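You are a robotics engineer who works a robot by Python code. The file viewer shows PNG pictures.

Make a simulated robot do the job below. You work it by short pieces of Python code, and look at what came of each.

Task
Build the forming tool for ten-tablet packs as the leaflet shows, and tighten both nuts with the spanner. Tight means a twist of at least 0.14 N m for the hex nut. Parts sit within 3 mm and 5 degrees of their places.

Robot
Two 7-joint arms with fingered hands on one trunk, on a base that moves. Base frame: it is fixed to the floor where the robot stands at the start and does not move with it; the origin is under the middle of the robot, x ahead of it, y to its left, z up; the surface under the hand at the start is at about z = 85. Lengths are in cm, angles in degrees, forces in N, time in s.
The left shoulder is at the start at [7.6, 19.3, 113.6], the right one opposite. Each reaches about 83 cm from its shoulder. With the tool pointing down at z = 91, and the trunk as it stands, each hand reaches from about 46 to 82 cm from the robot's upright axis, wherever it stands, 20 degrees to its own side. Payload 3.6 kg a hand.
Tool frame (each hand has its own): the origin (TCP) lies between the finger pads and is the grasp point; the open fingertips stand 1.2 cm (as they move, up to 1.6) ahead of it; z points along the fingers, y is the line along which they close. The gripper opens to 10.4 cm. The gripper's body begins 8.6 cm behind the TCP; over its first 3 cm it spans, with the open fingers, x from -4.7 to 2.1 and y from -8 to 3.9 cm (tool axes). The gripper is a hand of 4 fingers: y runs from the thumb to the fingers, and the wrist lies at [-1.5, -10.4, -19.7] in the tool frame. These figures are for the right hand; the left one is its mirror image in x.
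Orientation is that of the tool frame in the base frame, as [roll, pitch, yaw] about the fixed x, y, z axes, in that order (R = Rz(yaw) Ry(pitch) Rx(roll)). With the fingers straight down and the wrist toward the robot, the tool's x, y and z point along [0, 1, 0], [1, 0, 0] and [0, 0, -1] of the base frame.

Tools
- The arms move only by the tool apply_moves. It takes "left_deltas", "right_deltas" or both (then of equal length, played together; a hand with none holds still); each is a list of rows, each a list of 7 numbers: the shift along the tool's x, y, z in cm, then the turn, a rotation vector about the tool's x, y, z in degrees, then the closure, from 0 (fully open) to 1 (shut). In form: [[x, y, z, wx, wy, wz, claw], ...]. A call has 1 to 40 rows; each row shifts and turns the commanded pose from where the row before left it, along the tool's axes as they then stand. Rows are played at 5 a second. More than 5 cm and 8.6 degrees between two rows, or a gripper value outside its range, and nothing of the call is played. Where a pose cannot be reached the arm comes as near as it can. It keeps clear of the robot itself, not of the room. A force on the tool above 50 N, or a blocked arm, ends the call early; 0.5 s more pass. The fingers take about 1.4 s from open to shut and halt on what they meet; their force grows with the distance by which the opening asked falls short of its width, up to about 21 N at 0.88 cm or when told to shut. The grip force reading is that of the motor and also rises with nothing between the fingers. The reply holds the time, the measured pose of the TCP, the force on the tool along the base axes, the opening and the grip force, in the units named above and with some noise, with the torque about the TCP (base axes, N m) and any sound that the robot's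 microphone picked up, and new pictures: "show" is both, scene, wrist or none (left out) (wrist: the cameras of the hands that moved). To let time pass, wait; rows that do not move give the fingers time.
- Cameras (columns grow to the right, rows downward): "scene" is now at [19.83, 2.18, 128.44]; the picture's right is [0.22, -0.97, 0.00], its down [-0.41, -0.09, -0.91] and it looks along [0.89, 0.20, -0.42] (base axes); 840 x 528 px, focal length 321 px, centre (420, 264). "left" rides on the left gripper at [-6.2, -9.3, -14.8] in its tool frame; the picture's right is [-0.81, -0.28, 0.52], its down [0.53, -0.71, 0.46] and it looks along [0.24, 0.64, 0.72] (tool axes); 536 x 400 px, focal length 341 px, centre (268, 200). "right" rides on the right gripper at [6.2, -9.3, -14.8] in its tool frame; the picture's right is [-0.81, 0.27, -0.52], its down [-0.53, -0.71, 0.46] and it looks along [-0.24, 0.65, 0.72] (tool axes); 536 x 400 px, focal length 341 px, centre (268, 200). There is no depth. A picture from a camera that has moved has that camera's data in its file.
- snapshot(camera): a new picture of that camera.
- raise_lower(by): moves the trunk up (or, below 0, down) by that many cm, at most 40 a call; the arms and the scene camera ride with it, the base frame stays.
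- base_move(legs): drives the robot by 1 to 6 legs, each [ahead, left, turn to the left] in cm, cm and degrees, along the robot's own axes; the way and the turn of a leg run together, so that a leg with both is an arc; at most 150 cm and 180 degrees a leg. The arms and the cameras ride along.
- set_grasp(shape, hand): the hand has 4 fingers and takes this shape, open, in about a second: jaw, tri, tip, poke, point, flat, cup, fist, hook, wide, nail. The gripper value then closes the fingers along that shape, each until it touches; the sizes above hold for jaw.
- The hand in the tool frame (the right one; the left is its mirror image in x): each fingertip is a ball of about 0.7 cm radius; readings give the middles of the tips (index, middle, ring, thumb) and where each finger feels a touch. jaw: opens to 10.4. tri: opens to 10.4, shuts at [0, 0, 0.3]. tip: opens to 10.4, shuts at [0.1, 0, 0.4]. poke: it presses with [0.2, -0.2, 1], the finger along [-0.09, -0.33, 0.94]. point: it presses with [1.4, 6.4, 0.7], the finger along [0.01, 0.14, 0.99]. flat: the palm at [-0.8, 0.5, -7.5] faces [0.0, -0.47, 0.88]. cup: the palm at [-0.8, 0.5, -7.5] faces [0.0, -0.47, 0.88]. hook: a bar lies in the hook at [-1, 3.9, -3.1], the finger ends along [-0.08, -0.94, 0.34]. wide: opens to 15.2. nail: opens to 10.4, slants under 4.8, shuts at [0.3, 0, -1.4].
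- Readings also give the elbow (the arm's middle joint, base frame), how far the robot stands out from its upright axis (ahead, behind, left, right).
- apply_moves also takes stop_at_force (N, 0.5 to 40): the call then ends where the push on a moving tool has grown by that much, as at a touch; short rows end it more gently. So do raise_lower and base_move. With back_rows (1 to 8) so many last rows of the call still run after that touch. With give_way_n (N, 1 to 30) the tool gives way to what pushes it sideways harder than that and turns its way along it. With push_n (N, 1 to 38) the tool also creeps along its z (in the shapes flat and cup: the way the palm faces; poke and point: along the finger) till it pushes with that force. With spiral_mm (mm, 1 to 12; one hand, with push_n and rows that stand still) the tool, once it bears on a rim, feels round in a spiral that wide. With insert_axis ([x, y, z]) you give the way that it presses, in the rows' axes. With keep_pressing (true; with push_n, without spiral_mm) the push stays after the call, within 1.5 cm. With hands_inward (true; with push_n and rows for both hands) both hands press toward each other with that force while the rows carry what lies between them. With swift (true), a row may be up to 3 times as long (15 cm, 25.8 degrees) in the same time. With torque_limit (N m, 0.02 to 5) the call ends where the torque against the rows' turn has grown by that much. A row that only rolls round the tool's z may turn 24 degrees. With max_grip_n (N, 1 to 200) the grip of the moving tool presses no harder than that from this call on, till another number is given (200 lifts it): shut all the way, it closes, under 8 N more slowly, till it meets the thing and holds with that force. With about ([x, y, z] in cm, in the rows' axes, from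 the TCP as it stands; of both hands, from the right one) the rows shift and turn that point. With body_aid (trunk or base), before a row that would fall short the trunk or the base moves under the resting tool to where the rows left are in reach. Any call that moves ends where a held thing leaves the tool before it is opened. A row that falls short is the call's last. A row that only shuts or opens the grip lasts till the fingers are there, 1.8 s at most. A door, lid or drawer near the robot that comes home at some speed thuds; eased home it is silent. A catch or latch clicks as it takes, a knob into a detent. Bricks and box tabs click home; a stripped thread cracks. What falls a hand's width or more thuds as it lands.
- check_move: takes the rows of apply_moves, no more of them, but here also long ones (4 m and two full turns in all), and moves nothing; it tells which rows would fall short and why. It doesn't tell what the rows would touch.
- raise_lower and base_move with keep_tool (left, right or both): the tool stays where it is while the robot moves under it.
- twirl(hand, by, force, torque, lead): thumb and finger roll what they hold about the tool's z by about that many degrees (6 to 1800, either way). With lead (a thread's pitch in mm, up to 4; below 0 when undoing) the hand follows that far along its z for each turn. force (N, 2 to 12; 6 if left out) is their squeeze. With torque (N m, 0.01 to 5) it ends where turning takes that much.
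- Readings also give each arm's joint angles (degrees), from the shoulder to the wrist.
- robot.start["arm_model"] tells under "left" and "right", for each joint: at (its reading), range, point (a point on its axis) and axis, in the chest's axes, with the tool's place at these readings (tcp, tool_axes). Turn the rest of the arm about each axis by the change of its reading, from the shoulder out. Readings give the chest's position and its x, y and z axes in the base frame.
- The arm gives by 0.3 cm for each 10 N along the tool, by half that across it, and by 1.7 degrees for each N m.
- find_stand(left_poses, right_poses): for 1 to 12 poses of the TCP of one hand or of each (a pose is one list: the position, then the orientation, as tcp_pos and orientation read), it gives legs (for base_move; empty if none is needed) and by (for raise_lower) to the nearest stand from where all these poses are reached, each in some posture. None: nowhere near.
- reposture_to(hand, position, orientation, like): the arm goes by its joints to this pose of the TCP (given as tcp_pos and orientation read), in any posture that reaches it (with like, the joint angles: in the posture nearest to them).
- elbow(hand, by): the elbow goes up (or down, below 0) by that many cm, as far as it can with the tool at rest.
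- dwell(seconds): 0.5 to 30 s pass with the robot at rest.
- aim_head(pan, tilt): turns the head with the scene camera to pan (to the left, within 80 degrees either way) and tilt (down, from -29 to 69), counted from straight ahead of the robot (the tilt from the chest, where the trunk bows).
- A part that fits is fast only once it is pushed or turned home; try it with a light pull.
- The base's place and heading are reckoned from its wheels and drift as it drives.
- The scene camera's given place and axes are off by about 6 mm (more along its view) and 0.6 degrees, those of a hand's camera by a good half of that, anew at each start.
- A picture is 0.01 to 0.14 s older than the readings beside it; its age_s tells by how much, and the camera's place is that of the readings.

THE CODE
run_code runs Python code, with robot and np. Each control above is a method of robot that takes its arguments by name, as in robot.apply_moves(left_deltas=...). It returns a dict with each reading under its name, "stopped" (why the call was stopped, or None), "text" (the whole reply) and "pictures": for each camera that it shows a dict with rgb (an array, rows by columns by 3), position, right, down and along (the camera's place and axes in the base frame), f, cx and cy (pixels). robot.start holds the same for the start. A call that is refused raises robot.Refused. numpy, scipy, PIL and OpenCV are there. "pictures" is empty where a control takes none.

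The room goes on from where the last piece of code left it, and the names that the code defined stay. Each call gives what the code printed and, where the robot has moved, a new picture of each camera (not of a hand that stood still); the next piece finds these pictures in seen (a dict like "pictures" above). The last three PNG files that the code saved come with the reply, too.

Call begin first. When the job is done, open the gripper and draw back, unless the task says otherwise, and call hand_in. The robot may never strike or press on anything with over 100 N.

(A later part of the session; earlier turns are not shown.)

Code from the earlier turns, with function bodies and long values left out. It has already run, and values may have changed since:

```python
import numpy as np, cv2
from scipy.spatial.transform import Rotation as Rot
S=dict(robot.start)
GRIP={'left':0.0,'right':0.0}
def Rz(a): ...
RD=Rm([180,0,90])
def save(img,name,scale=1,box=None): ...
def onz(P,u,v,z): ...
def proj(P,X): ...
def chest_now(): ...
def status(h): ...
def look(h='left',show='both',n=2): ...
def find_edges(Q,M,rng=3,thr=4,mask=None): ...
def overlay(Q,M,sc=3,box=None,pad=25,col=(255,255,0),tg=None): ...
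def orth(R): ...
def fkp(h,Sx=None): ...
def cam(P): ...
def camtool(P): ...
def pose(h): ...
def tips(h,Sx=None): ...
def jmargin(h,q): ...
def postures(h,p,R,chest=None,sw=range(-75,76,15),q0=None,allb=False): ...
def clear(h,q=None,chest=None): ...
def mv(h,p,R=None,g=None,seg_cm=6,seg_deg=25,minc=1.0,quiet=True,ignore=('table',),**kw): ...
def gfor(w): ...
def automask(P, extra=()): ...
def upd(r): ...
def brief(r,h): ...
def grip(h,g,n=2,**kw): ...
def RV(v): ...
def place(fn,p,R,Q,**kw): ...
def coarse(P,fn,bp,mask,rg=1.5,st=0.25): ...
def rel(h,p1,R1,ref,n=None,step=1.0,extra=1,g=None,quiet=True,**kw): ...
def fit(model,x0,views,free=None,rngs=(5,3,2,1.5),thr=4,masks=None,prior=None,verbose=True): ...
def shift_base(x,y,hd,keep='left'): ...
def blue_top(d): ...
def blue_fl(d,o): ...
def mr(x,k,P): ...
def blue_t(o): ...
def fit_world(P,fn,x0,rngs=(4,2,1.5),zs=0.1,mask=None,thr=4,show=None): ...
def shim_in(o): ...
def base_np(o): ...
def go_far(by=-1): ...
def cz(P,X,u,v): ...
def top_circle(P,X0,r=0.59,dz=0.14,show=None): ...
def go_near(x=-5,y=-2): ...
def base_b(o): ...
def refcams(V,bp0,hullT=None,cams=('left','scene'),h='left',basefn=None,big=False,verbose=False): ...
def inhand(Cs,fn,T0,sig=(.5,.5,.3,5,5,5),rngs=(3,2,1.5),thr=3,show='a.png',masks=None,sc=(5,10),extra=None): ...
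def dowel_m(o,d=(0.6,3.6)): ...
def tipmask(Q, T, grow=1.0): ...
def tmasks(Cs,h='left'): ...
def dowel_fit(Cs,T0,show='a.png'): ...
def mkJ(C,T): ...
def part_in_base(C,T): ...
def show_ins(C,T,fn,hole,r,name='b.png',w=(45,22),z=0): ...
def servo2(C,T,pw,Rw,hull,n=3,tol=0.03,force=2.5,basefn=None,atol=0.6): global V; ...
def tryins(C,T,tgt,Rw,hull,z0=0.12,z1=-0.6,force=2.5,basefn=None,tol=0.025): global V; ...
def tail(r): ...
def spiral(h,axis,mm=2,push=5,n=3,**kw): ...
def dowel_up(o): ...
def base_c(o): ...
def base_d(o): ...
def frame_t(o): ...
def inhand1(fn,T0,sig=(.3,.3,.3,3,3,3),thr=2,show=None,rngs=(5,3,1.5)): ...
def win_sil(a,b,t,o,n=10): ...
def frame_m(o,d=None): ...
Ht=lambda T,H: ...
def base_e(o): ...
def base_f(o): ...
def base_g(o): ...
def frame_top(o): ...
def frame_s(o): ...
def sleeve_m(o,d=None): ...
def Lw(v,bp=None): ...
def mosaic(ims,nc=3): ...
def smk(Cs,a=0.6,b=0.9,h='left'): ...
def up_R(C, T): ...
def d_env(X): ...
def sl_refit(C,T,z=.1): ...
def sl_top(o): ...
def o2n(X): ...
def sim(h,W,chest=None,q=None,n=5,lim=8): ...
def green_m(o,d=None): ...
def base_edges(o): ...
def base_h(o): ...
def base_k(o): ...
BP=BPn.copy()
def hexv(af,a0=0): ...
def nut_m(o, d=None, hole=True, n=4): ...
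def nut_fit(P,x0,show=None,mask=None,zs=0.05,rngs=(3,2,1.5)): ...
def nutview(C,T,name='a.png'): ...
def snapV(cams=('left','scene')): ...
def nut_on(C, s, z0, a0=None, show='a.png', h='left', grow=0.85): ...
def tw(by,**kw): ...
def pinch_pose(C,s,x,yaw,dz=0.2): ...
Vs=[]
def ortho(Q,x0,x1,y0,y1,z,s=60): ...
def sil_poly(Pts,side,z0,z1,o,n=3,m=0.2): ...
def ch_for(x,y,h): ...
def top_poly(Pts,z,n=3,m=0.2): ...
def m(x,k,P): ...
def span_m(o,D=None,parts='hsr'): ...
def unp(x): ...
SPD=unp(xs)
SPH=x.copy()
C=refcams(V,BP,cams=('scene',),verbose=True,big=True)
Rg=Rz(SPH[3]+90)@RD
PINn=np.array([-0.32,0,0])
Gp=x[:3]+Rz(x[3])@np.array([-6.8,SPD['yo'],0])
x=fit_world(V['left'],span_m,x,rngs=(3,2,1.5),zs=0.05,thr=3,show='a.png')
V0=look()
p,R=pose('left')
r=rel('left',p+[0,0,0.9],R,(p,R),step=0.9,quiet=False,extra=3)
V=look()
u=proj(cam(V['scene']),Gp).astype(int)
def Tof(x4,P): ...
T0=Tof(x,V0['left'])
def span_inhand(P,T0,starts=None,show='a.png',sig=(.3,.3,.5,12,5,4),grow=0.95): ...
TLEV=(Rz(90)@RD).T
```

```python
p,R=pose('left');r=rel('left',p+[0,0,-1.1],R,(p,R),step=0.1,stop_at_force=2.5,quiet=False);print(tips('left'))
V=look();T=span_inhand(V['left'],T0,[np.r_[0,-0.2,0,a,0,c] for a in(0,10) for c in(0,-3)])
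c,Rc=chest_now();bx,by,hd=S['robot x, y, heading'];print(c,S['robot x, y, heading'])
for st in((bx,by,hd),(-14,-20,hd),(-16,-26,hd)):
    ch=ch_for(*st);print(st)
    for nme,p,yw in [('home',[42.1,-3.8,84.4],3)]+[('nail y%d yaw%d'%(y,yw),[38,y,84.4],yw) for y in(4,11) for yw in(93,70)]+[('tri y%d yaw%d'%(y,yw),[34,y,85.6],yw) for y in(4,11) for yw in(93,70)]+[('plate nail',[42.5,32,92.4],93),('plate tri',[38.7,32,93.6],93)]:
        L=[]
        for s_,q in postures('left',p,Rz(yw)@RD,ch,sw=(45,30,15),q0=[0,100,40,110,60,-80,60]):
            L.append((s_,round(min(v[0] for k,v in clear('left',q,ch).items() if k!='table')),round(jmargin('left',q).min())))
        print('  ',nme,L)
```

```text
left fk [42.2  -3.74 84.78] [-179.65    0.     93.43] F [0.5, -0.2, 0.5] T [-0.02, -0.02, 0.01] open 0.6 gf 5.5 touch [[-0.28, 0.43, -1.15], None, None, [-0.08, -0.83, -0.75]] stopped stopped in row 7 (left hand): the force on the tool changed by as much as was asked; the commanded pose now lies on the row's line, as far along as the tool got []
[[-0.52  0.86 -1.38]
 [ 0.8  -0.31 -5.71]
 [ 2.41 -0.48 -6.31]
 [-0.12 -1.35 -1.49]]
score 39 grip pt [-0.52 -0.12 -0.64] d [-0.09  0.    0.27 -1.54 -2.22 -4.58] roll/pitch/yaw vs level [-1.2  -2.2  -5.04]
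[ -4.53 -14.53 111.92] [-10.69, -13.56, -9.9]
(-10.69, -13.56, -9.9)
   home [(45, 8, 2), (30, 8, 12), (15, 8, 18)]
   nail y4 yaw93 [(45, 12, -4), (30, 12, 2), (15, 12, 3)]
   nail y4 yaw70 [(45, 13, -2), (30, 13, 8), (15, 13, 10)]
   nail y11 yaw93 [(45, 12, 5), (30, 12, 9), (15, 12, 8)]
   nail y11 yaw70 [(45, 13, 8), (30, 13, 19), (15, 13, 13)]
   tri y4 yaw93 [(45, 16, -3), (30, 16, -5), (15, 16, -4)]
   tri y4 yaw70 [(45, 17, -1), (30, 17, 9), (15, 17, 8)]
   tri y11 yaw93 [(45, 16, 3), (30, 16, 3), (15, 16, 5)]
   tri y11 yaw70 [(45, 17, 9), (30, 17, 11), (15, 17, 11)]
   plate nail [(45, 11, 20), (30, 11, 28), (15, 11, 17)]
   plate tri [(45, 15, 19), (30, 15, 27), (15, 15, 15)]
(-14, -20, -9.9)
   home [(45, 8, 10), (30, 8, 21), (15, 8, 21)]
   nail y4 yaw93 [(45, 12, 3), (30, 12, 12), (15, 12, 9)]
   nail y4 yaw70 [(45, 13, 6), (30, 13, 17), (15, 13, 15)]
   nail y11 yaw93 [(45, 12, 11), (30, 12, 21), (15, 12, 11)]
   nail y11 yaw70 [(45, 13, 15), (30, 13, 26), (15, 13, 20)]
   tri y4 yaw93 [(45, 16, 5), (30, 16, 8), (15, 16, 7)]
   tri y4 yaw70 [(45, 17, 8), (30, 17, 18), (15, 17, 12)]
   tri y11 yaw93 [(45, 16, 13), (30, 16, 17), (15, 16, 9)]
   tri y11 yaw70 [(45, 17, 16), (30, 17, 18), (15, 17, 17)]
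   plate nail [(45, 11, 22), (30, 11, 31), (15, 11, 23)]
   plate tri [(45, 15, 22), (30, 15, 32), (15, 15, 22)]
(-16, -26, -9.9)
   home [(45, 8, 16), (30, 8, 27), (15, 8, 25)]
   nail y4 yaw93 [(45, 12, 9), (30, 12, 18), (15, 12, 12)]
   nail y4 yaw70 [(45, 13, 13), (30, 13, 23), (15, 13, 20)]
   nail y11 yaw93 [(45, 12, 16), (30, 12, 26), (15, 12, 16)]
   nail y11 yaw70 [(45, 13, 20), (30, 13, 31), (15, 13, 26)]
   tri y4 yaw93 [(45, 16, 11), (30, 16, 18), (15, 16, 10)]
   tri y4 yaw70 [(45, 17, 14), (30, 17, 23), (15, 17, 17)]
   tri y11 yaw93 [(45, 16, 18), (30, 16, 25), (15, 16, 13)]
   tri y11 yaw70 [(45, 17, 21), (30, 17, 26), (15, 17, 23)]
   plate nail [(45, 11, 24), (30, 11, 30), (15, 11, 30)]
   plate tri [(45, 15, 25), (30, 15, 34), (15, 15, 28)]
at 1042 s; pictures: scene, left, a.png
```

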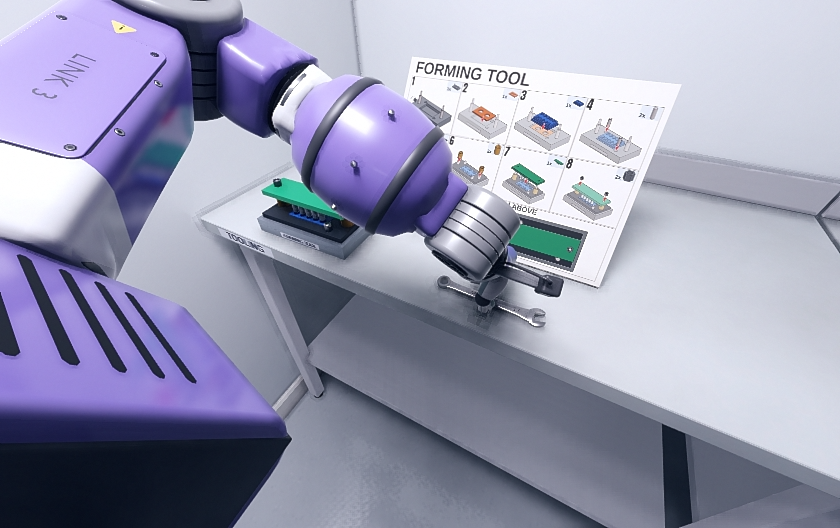

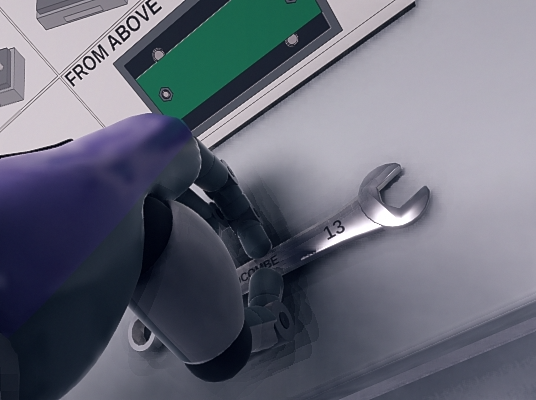

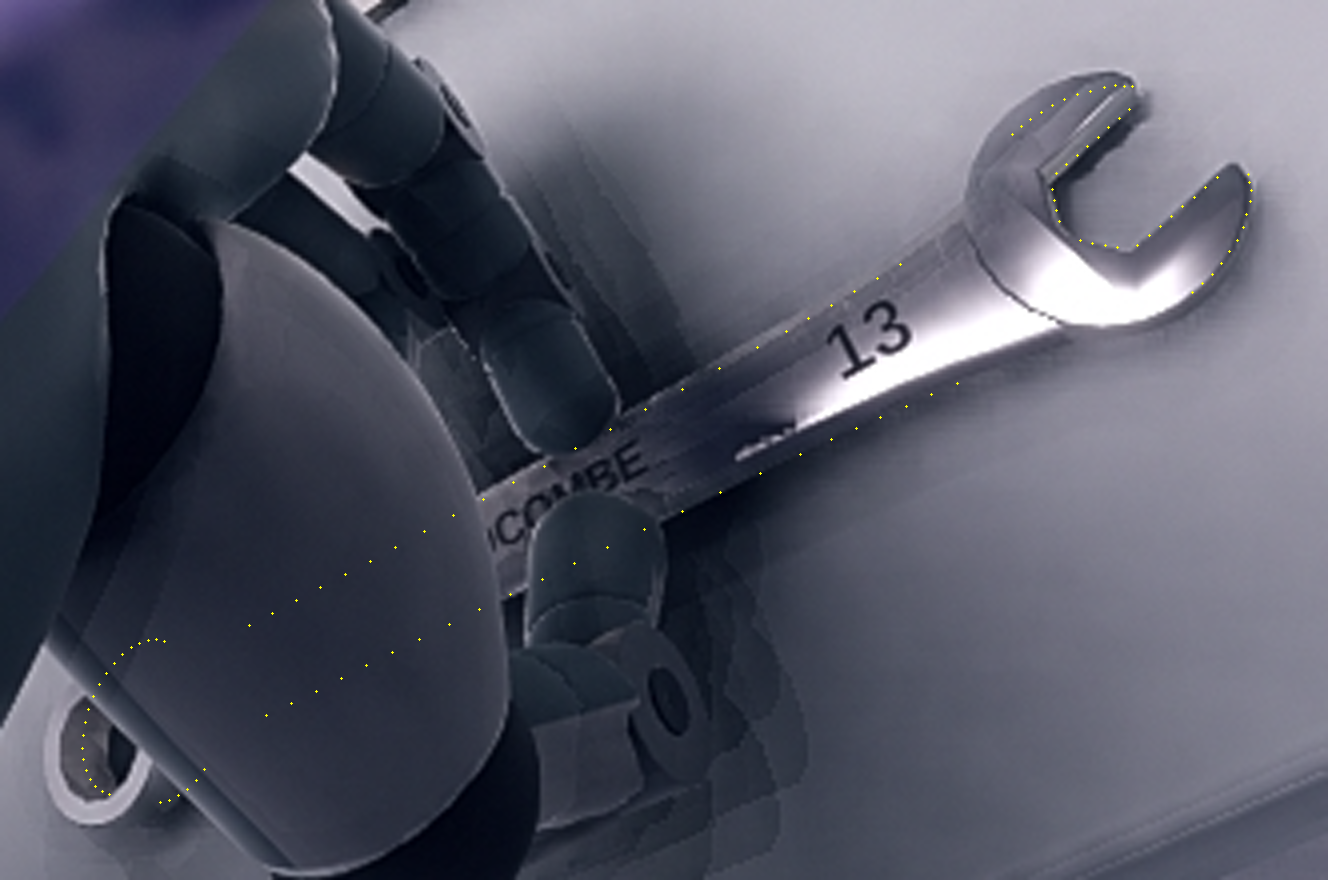

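```python
r=upd(robot.aim_head(pan=-80,tilt=45));a=r['pictures']['scene']['rgb'].copy()
r=upd(robot.aim_head(pan=-35,tilt=30));b=r['pictures']['scene']['rgb'].copy()
r=upd(robot.aim_head(pan=40,tilt=42))
save(mosaic([a,b],2),'a.png')
Q=cam(V['left']);print('edge',[onz(Q,*u_,85) for u_ in((535,289),(330,398))]);Q=cam(Vs[0]['left']);print([onz(Q,*u_,85) for u_ in((497,0),(527,390))])
```

```text
edge [array([ 36.8 , -13.25,  85.  ]), array([35.91, -4.97, 85.  ])]
[array([ 38.24, -15.18,  85.  ]), array([37.68,  7.84, 85.  ])]
at 1047 s; pictures: scene, a.png
```

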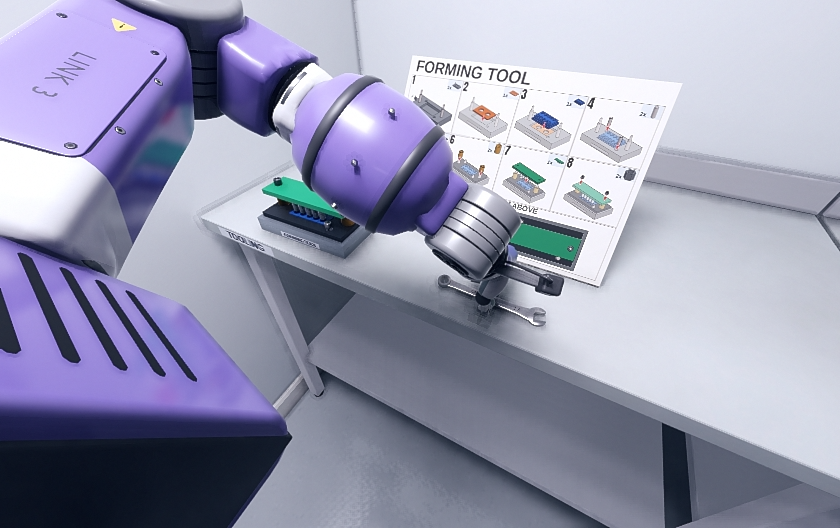

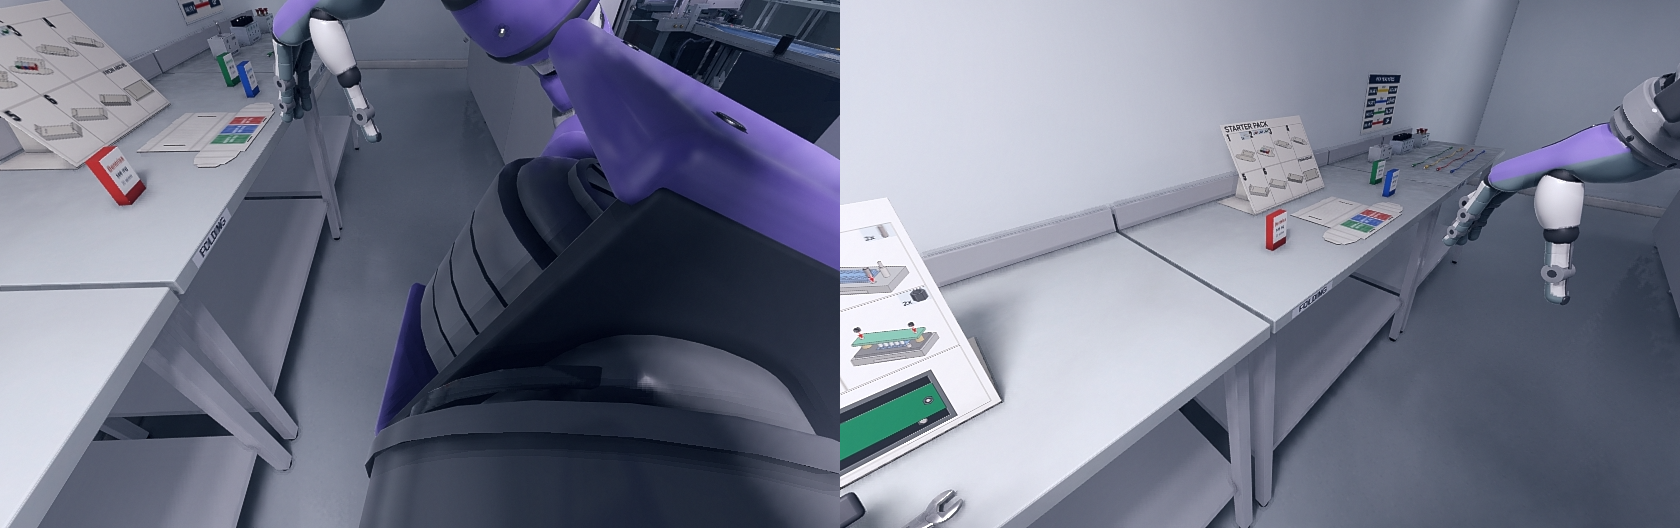

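```python
r=upd(robot.aim_head(pan=-80,tilt=25));Pr=dict(r['pictures']['scene'])
r=upd(robot.aim_head(pan=-80,tilt=45));Pr2=dict(r['pictures']['scene'])
r=upd(robot.aim_head(pan=80,tilt=25));Pl=dict(r['pictures']['scene'])
r=upd(robot.aim_head(pan=40,tilt=42))
print([onz(Pr2,*u_,0) for u_ in((470,87),(504,163))],[onz(Pr2,*u_,85) for u_ in((180,285),(0,520))],S['stands out'])
save(Pr,'a.png',2);save(Pl,'b.png')
```

```text
[array([ -58.03, -449.78,   -0.  ]), array([ -64.95, -259.68,    0.  ])] [array([ 37.29, -56.44,  85.  ]), array([ 38.46, -27.87,  85.  ])] [56.0, 27.6, 48.0, 55.6]
at 1055 s; pictures: scene, a.png, b.png
```

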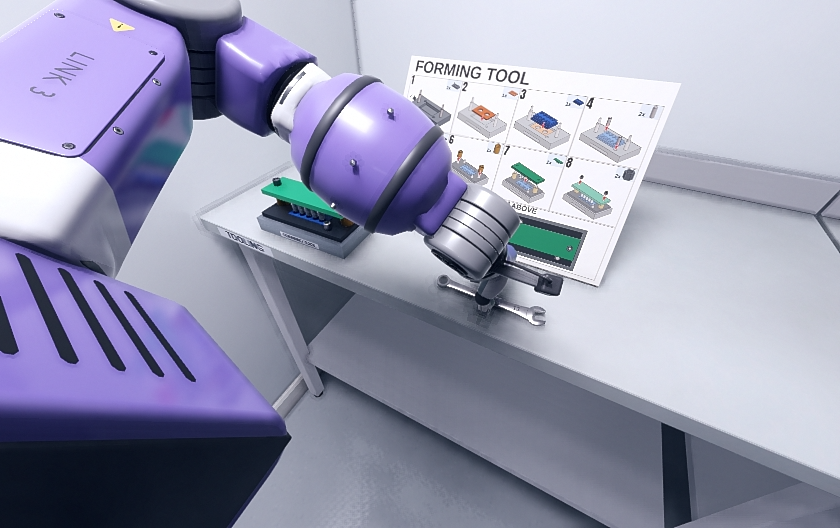

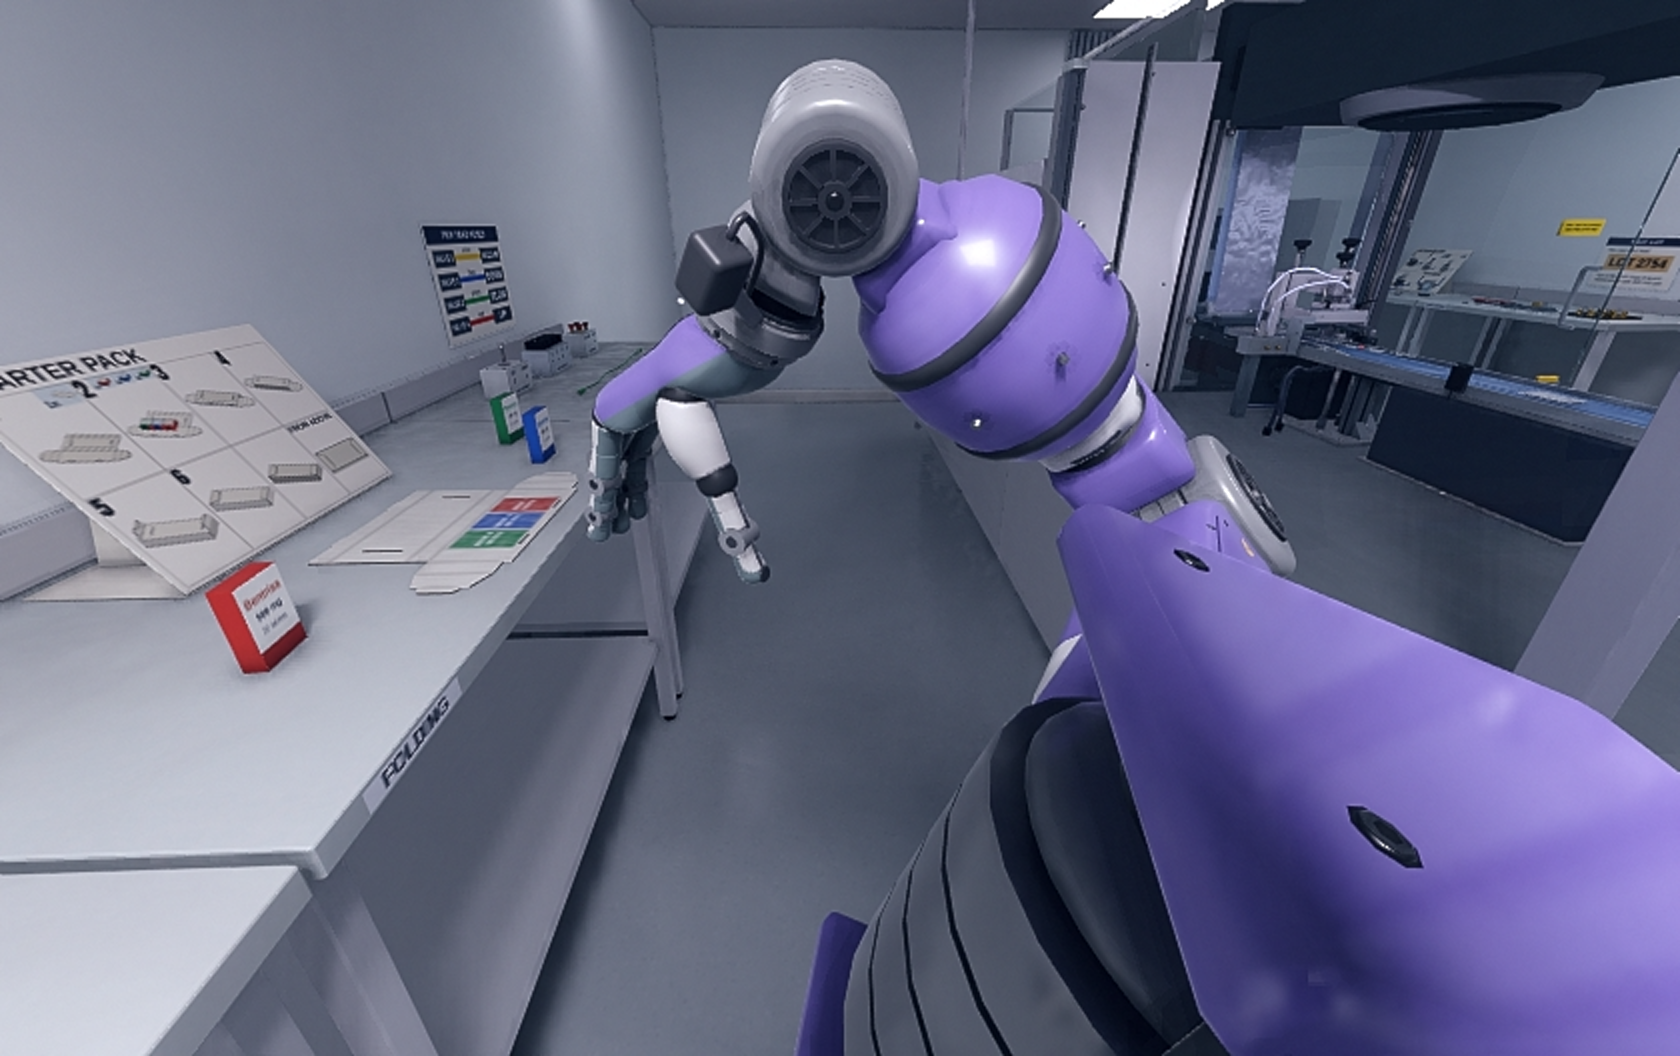

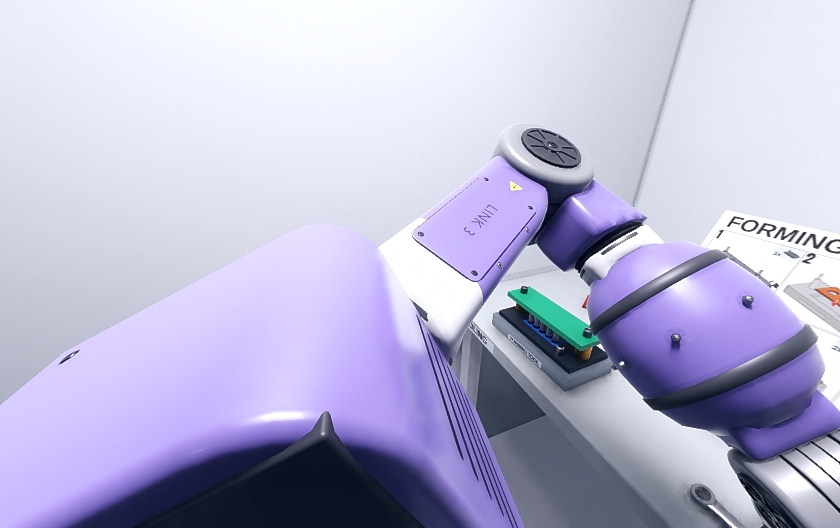

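```python
p,R=pose('left');r=rel('left',p+[0,0,0.8],R,(p,R),step=0.8,quiet=False)
shift_base(-15,-24,-9.9)
brief(S|{'stopped':None},'left')
r=upd(robot.aim_head(pan=45,tilt=40))
V=look();T=span_inhand(V['left'],T0,[np.r_[0,-0.2,0,a,b,c] for a in(15,22) for b in(0,4) for c in(-2,)])
```

```text
left fk [42.2  -3.7  85.61] [-179.75   -0.08   93.39] F [-0.3, 0.0, -1.1] T [-0.01, 0.04, -0.01] open 0.62 gf 5.3 touch [[-0.33, 0.35, -1.2], None, None, [-0.24, -0.84, -0.72]] stopped None []
base [-15.1, -23.94, -9.7] None [42.11 -3.84 85.53]
  q [-24.7, 118.3, 38.1, 117.3, 52.8, -52.0, 83.4] elbow [15.41, 17.33, 117.9] {'leaf': (8.0, 'hand3'), 'lwall': (36.4, 'elbow'), 'bwall': (48.6, 'hand3'), 'table': (1.0, 'tip')}
left fk [42.11 -3.84 85.53] [-179.58   -0.03   93.36] F [0.5, 0.2, -0.4] T [0.01, 0.02, -0.02] open 0.55 gf 4.8 touch [[-0.3, 0.51, -1.0], None, None, [-0.26, -0.75, -0.88]] stopped None []
score 49 grip pt [-0.44 -0.19 -0.83] d [-0.01 -0.06  0.08 10.12  4.29 -3.22] roll/pitch/yaw vs level [10.27  4.63 -3.29]
at 1060 s; pictures: scene, right, left, a.png
```

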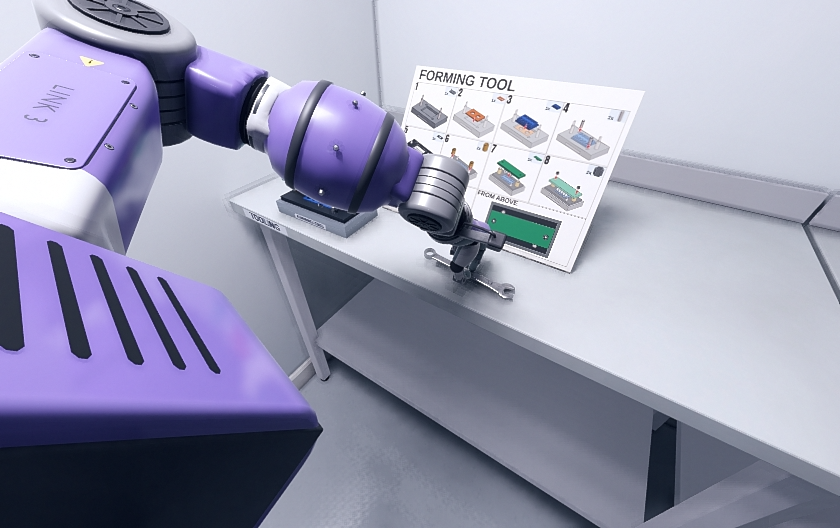

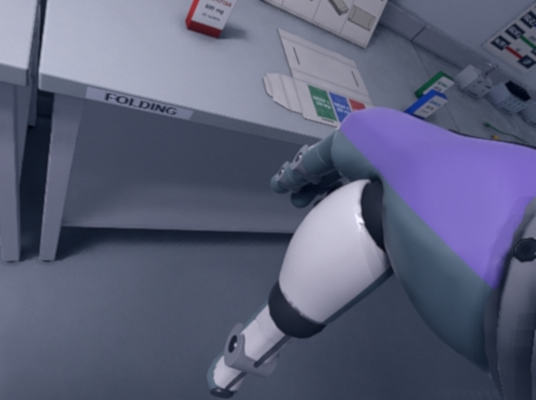

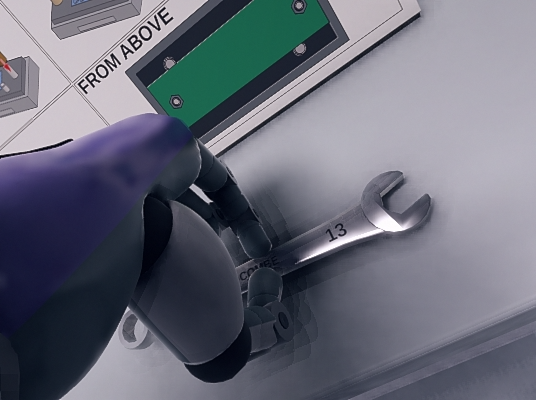

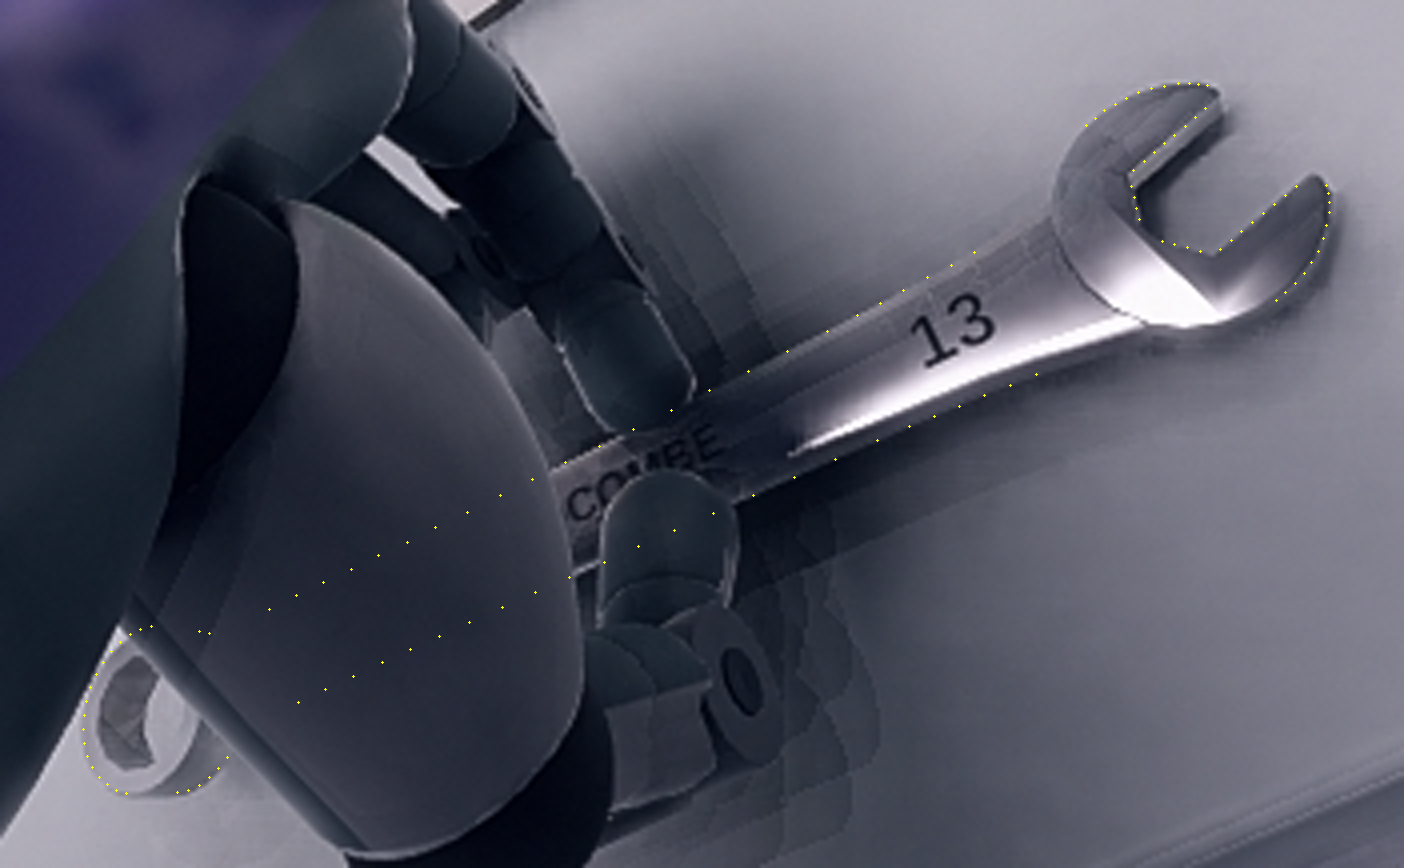

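```python
ok=mv('left',[42.2,8,85.6],Rz(93)@RD,seg_cm=4,seg_deg=30,step=1.0,astep=6,quiet=False)
if ok:
    p,R=pose('left');r=rel('left',p+[0,0,-1.3],R,(p,R),step=0.15,stop_at_force=2.5,quiet=False)
V=look();T=span_inhand(V['left'],T,[np.r_[0,0,0,a,b,c] for a in(0,-8) for b in(0,-4) for c in(0,-5,5)]);status('left')
```

```text
left fk [42.16  7.83 85.49] [-179.81   -0.38 -177.28] F [-0.7, 0.5, 0.1] T [0.02, -0.02, 0.02] open 0.64 gf 5.2 touch [[-0.37, 0.44, -1.2], None, None, [-0.19, -0.82, -0.64]] stopped None []
left fk [42.24  7.9  84.59] [-179.82   -0.26 -177.36] F [0.2, -0.4, -0.2] T [0.02, -0.02, -0.01] open 0.65 gf 4.6 touch [[-0.33, 0.46, -1.23], None, None, [-0.01, -0.84, -0.8]] stopped stopped in row 9 (left hand): the force on the tool changed by as much as was asked; the commanded pose now lies on the row's line, as far along as the tool got []
score 45 grip pt [-0.53 -0.34 -1.19] d [-0.09 -0.15 -0.36 13.33 -2.71  3.37] roll/pitch/yaw vs level [23.73  1.06 -0.86]
  q [-35.9, 129.3, 44.7, 92.0, 79.3, -90.2, 140.6] elbow [20.01, 12.6, 117.03] {'leaf': (8.0, 'hand4'), 'lwall': (41.3, 'elbow'), 'bwall': (45.8, 'hand4'), 'table': (0.2, 'tip')}
at 1067 s; pictures: scene, left, a.png
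```

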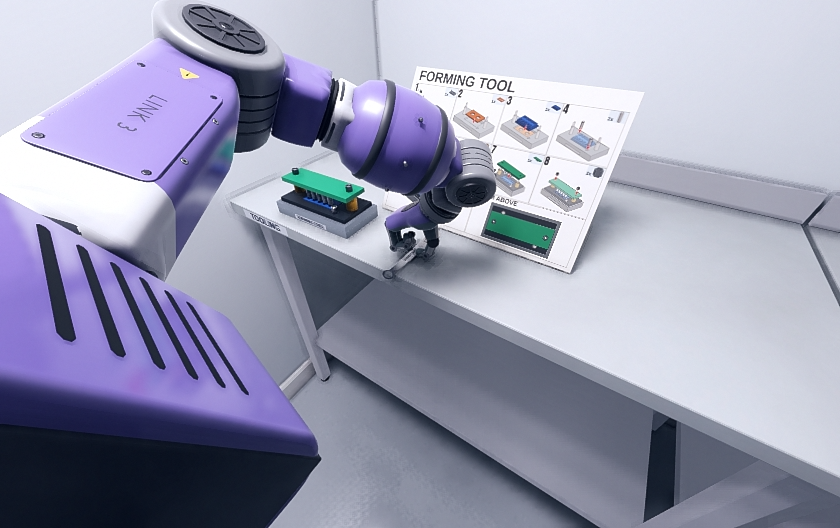

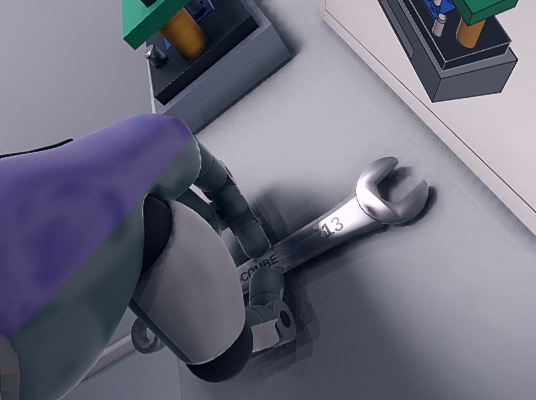

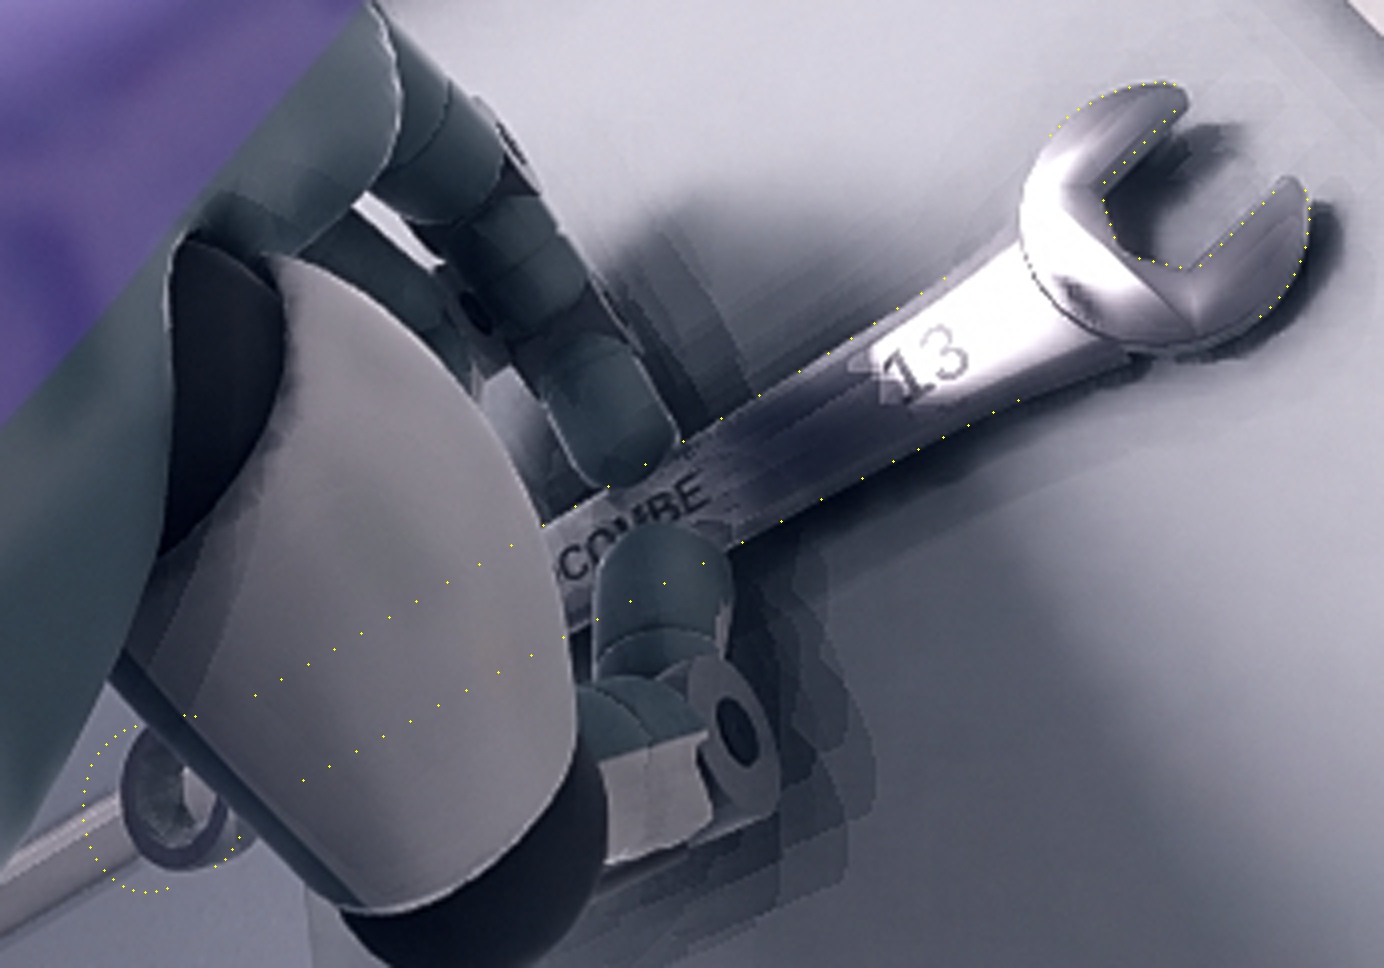

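```python
grip('left',gfor(2.5),n=3)
p,R=pose('left');Pn=(p.copy(),R.copy());r=rel('left',p+[0,0,2.5],R,(p,R),step=0.8,stop_at_force=4)
mv('left',[36,10,89],Rz(75)@RD)
V=look();P=V['left'];O=Pn[0]+Pn[1]@T[0];b=coarse(P,span_m,np.r_[O[:2],85.58,2],automask(P),rg=1.0,st=0.1);print(b)
x=fit_world(P,span_m,b,rngs=(6,4,2,1.5),zs=0.05,thr=3,show='a.png')
save(ortho(cam(P),31,53,2,16,85.0,45),'b.png')
```

```text
left fk [42.24  7.9  84.59] [-179.82   -0.26 -177.36] F [0.3, 0.5, 0.4] T [-0.01, -0.01, -0.01] open 2.54 gf 0.0 touch None stopped None []
[49.49  8.   85.58  2.  ]
n [85] med [0.15]
fit [49.52  8.01 85.55  0.97]
at 1073 s; pictures: scene, left, a.png, b.png
```

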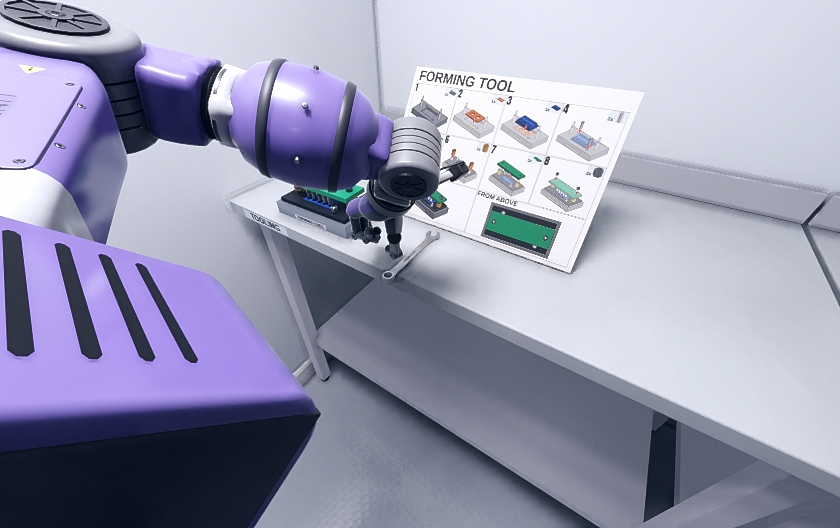

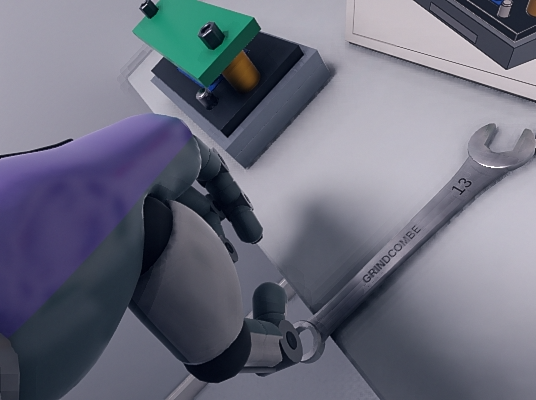

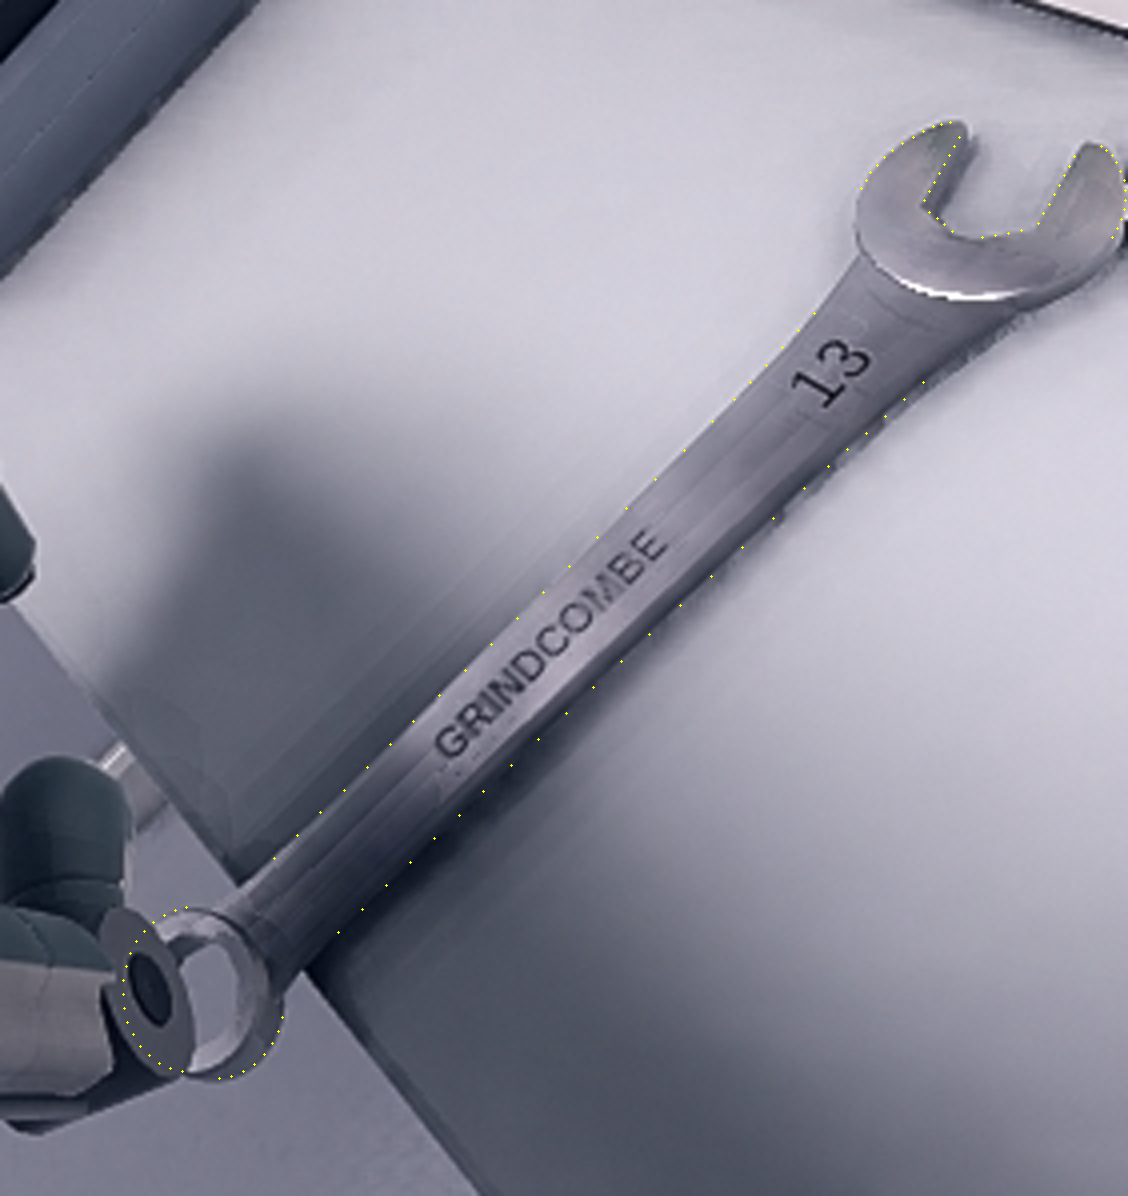

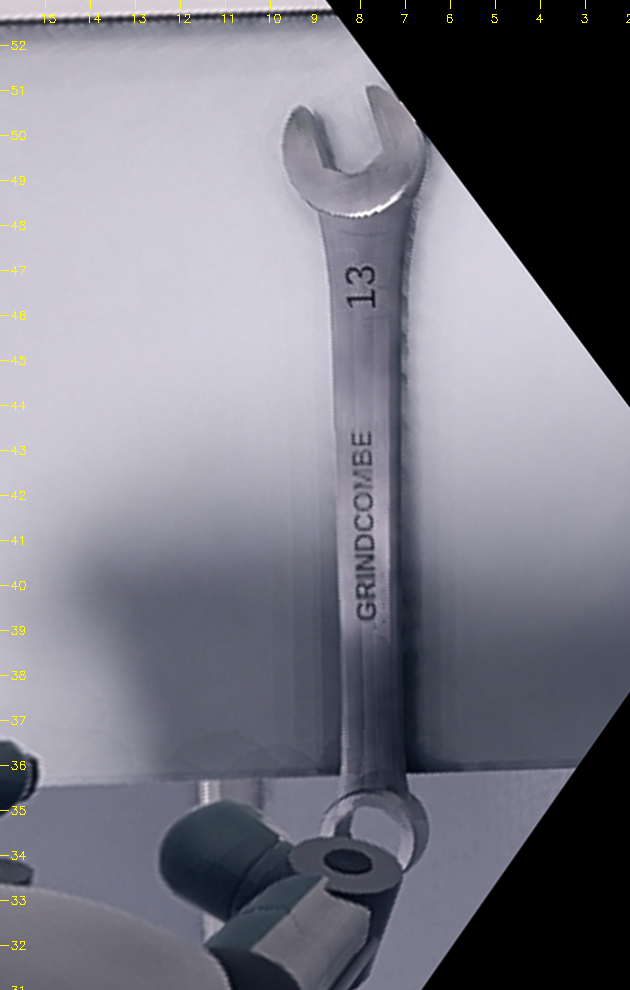

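```python
SPx=x.copy();Rg=Rz(SPx[3]+90+1)@RD
Gp=SPx[:3]+Rz(SPx[3])@np.array([-5.0,SPD['yo'],0])
mv('left',np.r_[Gp[:2],87.5]-Rg@PINn,Rg)
p,R=pose('left');r=rel('left',np.r_[Gp[:2],85.2]-Rg@PINn,Rg,(p,R),step=0.6,stop_at_force=3)
p,R=pose('left');r=rel('left',np.r_[Gp[:2],84.1]-Rg@PINn,Rg,(p,R),step=0.1,stop_at_force=2.5,quiet=False)
r=grip('left',1.0,n=3,max_grip_n=4)
p,R=pose('left');r=rel('left',p+[-2.7,-0.05,0.05],R,(p,R),step=0.4,quiet=False)
V=look();P=V['left'];x=fit_world(P,span_m,SPx+[-2.7,-0.05,0,0],rngs=(6,4,2,1.5),zs=0.05,thr=3,show='a.png')
```

```text
left fk [44.08  7.73 84.22] [ 179.94   -0.14 -177.89] F [1.0, 0.1, 1.7] T [0.03, -0.08, 0.02] open 2.46 gf 0.0 touch [[-0.65, 1.59, -0.68], None, None, None] stopped stopped in row 11 (left hand): the force on the tool changed by as much as was asked; the commanded pose now lies on the row's line, as far along as the tool got []
left fk [44.09  7.79 84.3 ] [ 179.99   -0.1  -177.87] F [0.4, -0.6, 1.9] T [-0.01, -0.02, 0.03] open 0.9 gf 4.4 touch [[-0.04, 0.58, -0.8], None, None, [-0.11, -0.9, -0.89]] stopped None []
left fk [41.49  7.69 84.31] [ 179.94   -0.06 -177.84] F [1.3, -0.1, 1.5] T [0.0, -0.03, -0.01] open 0.91 gf 3.8 touch [[-0.07, 0.61, -0.93], None, None, [-0.18, -0.9, -0.88]] stopped None []
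n [57] med [0.2]
fit [46.89  7.83 85.49  1.61]
at 1083 s; pictures: scene, left, a.png
```

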